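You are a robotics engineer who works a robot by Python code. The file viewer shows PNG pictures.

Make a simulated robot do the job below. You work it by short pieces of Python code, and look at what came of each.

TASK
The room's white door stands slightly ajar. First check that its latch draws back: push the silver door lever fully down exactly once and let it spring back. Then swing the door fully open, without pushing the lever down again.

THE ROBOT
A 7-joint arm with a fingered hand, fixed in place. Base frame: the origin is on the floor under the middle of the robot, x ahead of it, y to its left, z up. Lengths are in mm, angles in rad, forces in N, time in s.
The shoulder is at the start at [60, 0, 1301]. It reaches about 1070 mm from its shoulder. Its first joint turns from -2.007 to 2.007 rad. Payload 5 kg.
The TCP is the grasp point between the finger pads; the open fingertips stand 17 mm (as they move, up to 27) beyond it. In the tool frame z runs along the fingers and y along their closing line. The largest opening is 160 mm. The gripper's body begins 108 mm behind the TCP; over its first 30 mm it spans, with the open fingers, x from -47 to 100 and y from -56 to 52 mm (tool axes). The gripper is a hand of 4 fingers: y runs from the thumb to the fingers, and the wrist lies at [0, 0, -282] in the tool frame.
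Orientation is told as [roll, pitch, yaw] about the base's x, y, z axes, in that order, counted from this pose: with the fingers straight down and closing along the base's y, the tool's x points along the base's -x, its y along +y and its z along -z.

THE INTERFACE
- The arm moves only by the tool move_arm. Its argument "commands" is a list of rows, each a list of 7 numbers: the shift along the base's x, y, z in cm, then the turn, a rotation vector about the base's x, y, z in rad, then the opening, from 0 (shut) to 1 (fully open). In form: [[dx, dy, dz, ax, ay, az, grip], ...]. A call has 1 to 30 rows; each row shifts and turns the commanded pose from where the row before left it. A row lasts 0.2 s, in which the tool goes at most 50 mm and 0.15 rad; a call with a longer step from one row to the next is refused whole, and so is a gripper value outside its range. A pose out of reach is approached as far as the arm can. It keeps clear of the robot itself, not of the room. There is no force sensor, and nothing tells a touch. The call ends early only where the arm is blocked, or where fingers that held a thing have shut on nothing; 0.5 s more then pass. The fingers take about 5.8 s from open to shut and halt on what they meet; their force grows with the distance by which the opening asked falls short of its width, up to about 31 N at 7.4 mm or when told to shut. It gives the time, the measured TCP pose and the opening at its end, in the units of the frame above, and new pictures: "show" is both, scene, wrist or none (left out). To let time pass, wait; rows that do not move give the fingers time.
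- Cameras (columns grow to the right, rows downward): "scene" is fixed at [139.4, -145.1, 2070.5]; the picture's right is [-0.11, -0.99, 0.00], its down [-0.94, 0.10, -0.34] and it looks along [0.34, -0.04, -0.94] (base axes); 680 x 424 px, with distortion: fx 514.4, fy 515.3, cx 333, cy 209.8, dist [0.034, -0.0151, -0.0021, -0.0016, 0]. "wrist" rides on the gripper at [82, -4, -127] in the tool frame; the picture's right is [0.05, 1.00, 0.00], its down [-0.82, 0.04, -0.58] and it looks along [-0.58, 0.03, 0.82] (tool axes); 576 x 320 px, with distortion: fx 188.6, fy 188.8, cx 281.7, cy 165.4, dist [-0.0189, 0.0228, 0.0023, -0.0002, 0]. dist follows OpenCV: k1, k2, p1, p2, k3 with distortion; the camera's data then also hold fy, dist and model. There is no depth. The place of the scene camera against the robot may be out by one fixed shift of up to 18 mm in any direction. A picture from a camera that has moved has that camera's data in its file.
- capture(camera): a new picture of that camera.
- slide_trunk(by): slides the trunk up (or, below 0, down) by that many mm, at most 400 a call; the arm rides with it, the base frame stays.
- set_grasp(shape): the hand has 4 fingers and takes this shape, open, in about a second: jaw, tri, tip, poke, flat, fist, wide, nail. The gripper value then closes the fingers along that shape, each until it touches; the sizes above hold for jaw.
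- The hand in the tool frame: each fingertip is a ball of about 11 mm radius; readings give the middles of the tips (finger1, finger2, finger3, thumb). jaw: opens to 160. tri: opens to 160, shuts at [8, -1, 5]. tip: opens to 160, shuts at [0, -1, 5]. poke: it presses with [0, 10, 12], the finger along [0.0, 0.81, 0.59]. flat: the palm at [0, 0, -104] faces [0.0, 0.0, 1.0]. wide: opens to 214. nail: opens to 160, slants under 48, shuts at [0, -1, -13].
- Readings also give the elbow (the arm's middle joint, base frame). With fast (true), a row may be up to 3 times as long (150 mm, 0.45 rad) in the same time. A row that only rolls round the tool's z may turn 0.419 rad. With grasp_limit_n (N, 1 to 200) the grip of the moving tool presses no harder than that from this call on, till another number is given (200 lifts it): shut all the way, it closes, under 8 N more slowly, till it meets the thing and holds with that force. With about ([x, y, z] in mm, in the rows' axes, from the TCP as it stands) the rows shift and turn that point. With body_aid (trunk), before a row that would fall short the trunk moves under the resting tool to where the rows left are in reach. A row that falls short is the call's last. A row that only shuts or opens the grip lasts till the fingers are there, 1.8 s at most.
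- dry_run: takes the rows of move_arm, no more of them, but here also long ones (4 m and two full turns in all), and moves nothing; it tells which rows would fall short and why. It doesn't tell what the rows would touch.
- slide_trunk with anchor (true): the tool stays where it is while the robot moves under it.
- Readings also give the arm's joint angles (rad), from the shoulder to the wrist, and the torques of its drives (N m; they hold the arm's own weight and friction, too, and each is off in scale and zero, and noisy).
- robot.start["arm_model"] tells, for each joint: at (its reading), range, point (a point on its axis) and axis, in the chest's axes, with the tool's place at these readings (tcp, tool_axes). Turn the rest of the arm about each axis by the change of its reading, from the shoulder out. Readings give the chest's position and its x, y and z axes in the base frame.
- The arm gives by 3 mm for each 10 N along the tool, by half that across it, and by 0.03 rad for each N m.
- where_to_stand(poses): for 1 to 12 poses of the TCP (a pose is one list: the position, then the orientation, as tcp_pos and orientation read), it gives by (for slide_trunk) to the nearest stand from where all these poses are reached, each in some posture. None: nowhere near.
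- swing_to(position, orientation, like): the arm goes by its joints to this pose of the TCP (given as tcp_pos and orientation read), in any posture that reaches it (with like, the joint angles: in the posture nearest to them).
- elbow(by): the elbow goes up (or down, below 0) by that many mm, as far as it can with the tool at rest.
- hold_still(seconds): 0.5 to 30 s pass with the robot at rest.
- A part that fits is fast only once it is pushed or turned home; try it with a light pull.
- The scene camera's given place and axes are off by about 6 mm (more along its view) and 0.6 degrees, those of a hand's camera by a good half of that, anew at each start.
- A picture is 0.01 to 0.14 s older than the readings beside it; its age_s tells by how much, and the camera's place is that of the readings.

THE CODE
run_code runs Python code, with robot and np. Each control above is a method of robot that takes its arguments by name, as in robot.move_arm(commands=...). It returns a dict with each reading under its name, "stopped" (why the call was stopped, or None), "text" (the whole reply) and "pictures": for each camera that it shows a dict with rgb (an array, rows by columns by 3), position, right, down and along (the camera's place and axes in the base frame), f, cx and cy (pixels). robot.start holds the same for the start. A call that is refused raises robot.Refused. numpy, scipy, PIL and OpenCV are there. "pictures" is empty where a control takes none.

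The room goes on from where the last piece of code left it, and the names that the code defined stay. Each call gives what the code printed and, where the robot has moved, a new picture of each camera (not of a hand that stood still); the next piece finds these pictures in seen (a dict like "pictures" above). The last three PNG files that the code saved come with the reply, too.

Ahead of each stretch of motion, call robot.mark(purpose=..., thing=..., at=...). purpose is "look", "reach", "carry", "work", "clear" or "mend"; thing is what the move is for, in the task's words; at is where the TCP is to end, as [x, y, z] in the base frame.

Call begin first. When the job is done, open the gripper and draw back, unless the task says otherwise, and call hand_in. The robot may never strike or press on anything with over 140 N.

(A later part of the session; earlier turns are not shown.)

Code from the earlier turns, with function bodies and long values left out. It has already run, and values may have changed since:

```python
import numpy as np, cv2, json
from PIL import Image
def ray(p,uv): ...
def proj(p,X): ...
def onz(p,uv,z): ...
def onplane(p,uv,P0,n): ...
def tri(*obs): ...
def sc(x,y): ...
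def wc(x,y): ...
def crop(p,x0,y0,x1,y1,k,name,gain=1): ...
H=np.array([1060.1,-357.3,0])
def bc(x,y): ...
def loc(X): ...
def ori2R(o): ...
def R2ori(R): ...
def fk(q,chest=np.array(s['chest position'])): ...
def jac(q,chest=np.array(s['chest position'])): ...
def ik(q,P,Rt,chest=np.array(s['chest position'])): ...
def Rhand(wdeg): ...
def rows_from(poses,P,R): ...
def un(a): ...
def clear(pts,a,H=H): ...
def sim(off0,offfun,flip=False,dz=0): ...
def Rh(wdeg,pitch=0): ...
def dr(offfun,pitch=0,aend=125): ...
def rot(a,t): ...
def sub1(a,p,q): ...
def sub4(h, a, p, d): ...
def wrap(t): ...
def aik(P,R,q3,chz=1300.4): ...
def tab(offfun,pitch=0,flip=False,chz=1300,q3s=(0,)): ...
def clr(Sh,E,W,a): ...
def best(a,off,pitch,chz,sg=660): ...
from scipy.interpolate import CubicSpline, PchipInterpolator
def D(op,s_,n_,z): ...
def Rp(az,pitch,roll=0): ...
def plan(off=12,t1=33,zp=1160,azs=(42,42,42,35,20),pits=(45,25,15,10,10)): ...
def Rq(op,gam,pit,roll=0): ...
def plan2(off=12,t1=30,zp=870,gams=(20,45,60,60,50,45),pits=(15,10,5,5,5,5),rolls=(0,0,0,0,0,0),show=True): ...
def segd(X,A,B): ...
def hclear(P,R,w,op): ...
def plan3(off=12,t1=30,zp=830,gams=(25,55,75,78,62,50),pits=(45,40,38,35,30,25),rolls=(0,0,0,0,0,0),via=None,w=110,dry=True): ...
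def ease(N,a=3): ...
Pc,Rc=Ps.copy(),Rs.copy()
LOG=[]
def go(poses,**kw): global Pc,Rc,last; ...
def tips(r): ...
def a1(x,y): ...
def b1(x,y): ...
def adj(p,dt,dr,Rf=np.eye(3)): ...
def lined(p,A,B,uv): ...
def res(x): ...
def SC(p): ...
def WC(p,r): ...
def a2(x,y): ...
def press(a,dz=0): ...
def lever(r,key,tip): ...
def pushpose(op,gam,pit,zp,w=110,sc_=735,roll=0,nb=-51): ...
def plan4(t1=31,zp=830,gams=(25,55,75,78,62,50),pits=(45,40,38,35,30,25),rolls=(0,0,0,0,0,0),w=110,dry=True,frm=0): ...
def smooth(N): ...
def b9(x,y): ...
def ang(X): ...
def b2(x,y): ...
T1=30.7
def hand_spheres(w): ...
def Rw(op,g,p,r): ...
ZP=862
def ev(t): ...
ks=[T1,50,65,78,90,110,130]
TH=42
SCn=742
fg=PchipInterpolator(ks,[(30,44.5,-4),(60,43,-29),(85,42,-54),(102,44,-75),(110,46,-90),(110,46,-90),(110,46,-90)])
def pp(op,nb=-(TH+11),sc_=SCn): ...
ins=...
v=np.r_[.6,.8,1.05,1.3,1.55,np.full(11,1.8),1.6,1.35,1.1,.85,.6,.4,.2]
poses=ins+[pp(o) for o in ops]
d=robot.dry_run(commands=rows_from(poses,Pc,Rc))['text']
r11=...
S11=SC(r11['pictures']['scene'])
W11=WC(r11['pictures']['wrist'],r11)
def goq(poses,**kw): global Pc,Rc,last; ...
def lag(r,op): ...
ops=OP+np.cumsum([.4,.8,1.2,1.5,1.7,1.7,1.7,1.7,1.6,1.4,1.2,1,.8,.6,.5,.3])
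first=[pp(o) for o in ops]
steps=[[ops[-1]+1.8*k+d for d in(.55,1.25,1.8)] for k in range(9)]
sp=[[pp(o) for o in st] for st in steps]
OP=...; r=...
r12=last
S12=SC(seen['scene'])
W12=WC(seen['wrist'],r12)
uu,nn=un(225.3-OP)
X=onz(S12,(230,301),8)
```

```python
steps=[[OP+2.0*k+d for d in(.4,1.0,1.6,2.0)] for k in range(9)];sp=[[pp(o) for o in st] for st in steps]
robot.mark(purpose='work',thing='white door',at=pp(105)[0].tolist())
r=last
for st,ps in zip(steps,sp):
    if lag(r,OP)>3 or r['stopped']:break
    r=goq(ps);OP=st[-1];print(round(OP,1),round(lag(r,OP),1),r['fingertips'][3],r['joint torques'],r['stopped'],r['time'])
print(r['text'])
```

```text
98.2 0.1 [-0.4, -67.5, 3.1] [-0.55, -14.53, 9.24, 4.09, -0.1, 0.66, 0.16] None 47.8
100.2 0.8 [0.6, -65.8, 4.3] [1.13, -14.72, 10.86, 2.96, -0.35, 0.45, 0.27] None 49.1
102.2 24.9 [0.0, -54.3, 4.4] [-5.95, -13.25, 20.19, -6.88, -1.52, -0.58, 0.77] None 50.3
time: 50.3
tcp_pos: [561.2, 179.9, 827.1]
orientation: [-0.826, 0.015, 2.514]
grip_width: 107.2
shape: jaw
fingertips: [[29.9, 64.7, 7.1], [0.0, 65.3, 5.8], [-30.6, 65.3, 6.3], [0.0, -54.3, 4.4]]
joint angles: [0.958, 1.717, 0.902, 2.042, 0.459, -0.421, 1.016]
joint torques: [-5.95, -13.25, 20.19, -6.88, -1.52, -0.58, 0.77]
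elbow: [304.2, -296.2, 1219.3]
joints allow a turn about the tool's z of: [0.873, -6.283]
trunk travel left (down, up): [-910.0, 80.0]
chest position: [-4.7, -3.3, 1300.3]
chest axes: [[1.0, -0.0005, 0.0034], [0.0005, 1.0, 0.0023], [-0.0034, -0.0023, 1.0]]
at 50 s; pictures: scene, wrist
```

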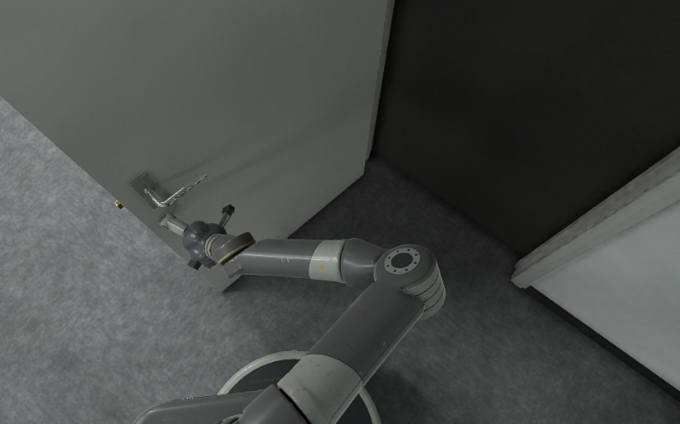

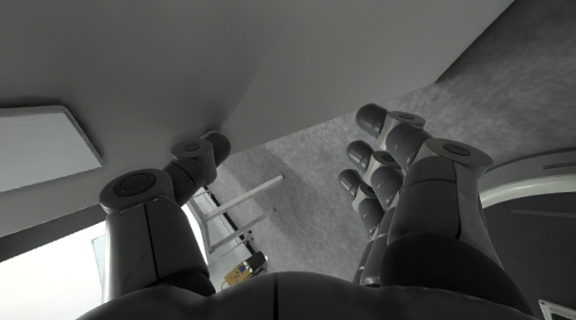

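```python
J=jac(np.array(last['joint angles']));dt=np.array(last['joint torques'])-np.array(LOG[-3][2]['joint torques']);print('force',np.linalg.lstsq(J[:3].T,dt,rcond=None)[0])
Sst=seen['scene']
uu,nn=un(225.3-100);dv=-nn-.25*uu
ds=[5,12,19,26,35,48,65,83,100,114,124,129,131];gs=[110,110,110,110,115,121,127,133,139,145,151,157,160]
poses=[(Pc-nn*d-.3*uu*max(d-30,0),Rc.copy(),g/160) for d,g in zip(ds,gs)]
print([hclear(p,r,g*160,100)[::3] for p,r,g in poses])
d=robot.dry_run(commands=rows_from(poses,Pc,Rc))['text'];print(d)
if d.startswith('every'):
    robot.mark(purpose='clear',thing='white door',at=poses[-1][0].tolist())
    r13=go(poses)
```

```text
force [ 36.88  23.65 -17.59]
[(-12, 55), (-11, 59), (-8, 64), (-1, 69), (6, 76), (17, 86), (32, 98), (48, 103), (63, 110), (75, 116), (83, 120), (86, 120), (87, 120)]
every row is in reach
fingertips at the last pose, as now bent (base frame): [[482.0, 36.0, 768.0], [458.0, 54.0, 769.0], [434.0, 72.0, 769.0], [509.0, 121.0, 853.0]]
time: 53.2
tcp_pos: [484.0, 87.8, 816.4]
orientation: [-0.77, -0.002, 2.497]
grip_width: 159.1
shape: jaw
fingertips: [[30.0, 90.7, 5.4], [0.9, 90.7, 5.8], [-30.3, 91.4, 6.3], [-0.7, -92.7, 3.5]]
joint angles: [1.211, 1.613, 0.763, 2.208, 0.375, -0.342, 0.955]
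joint torques: [-0.54, -13.77, 7.8, 4.92, -0.11, 0.81, 0.15]
elbow: [223.2, -351.7, 1258.1]
joints allow a turn about the tool's z of: [1.745, -6.283]
trunk travel left (down, up): [-910.0, 80.0]
chest position: [-1.1, 1.4, 1301.1]
chest axes: [[1.0, 0.0, 0.0], [0.0, 1.0, 0.0001], [0.0, -0.0001, 1.0]]
stopped None dev [ 1.08  0.04 -2.29] [ 2.84  0.36 -0.57]
at 53 s; pictures: scene, wrist
```

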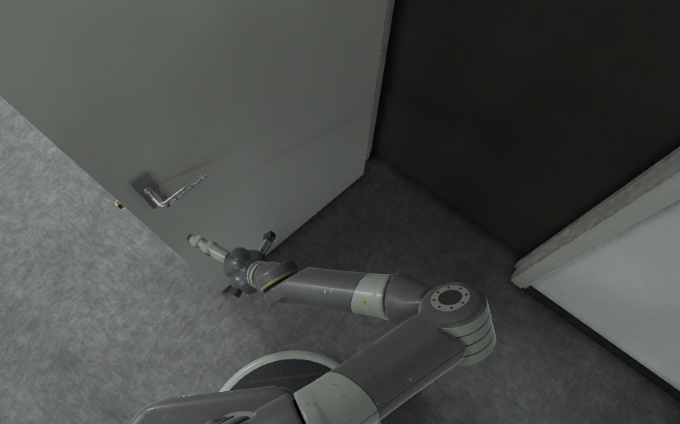

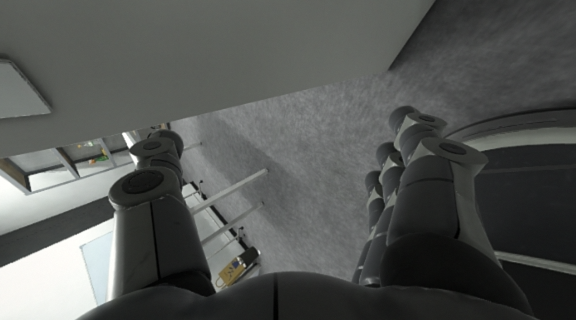

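```python
Sn=robot.capture(camera='scene')['pictures']['scene']
im=np.hstack([p['rgb'][160:230,105:220] for p in(Sst,Sn)])
Image.fromarray(np.clip(im*1.8,0,255).astype(np.uint8)).resize((1610,490),Image.BICUBIC).save('a.png')
g=lambda p:cv2.cvtColor(p['rgb'][166:212,108:160],cv2.COLOR_RGB2GRAY).astype(np.float32)
print('shift px',cv2.phaseCorrelate(g(Sst),g(Sn)))
for uv in[(205,177),(164,205)]:print(onplane(SC(Sn),uv,H-92*nn,nn))
```

```text
shift px ((-0.0962425665672697, 0.013739233577556575), 0.9384710161406317)
[ 621.96   85.79 1005.57]
[ 560.32  172.84 1016.89]
at 53 s; pictures: a.png
```

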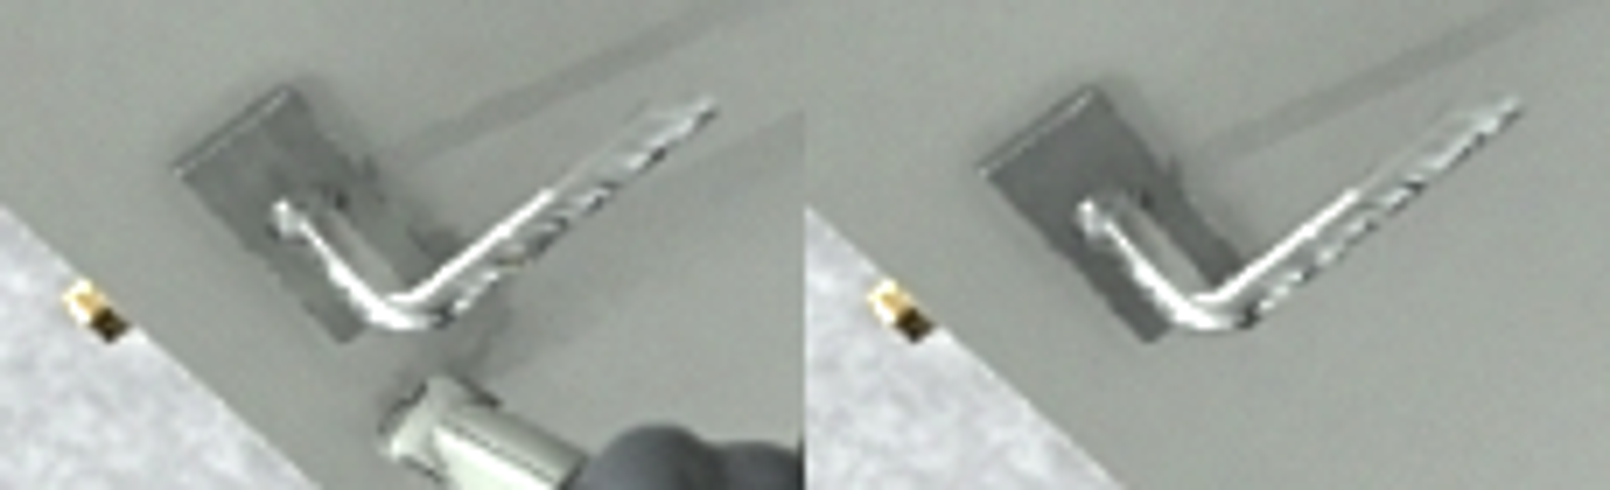

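Request:
hand_in()

```text
Handed in.
```

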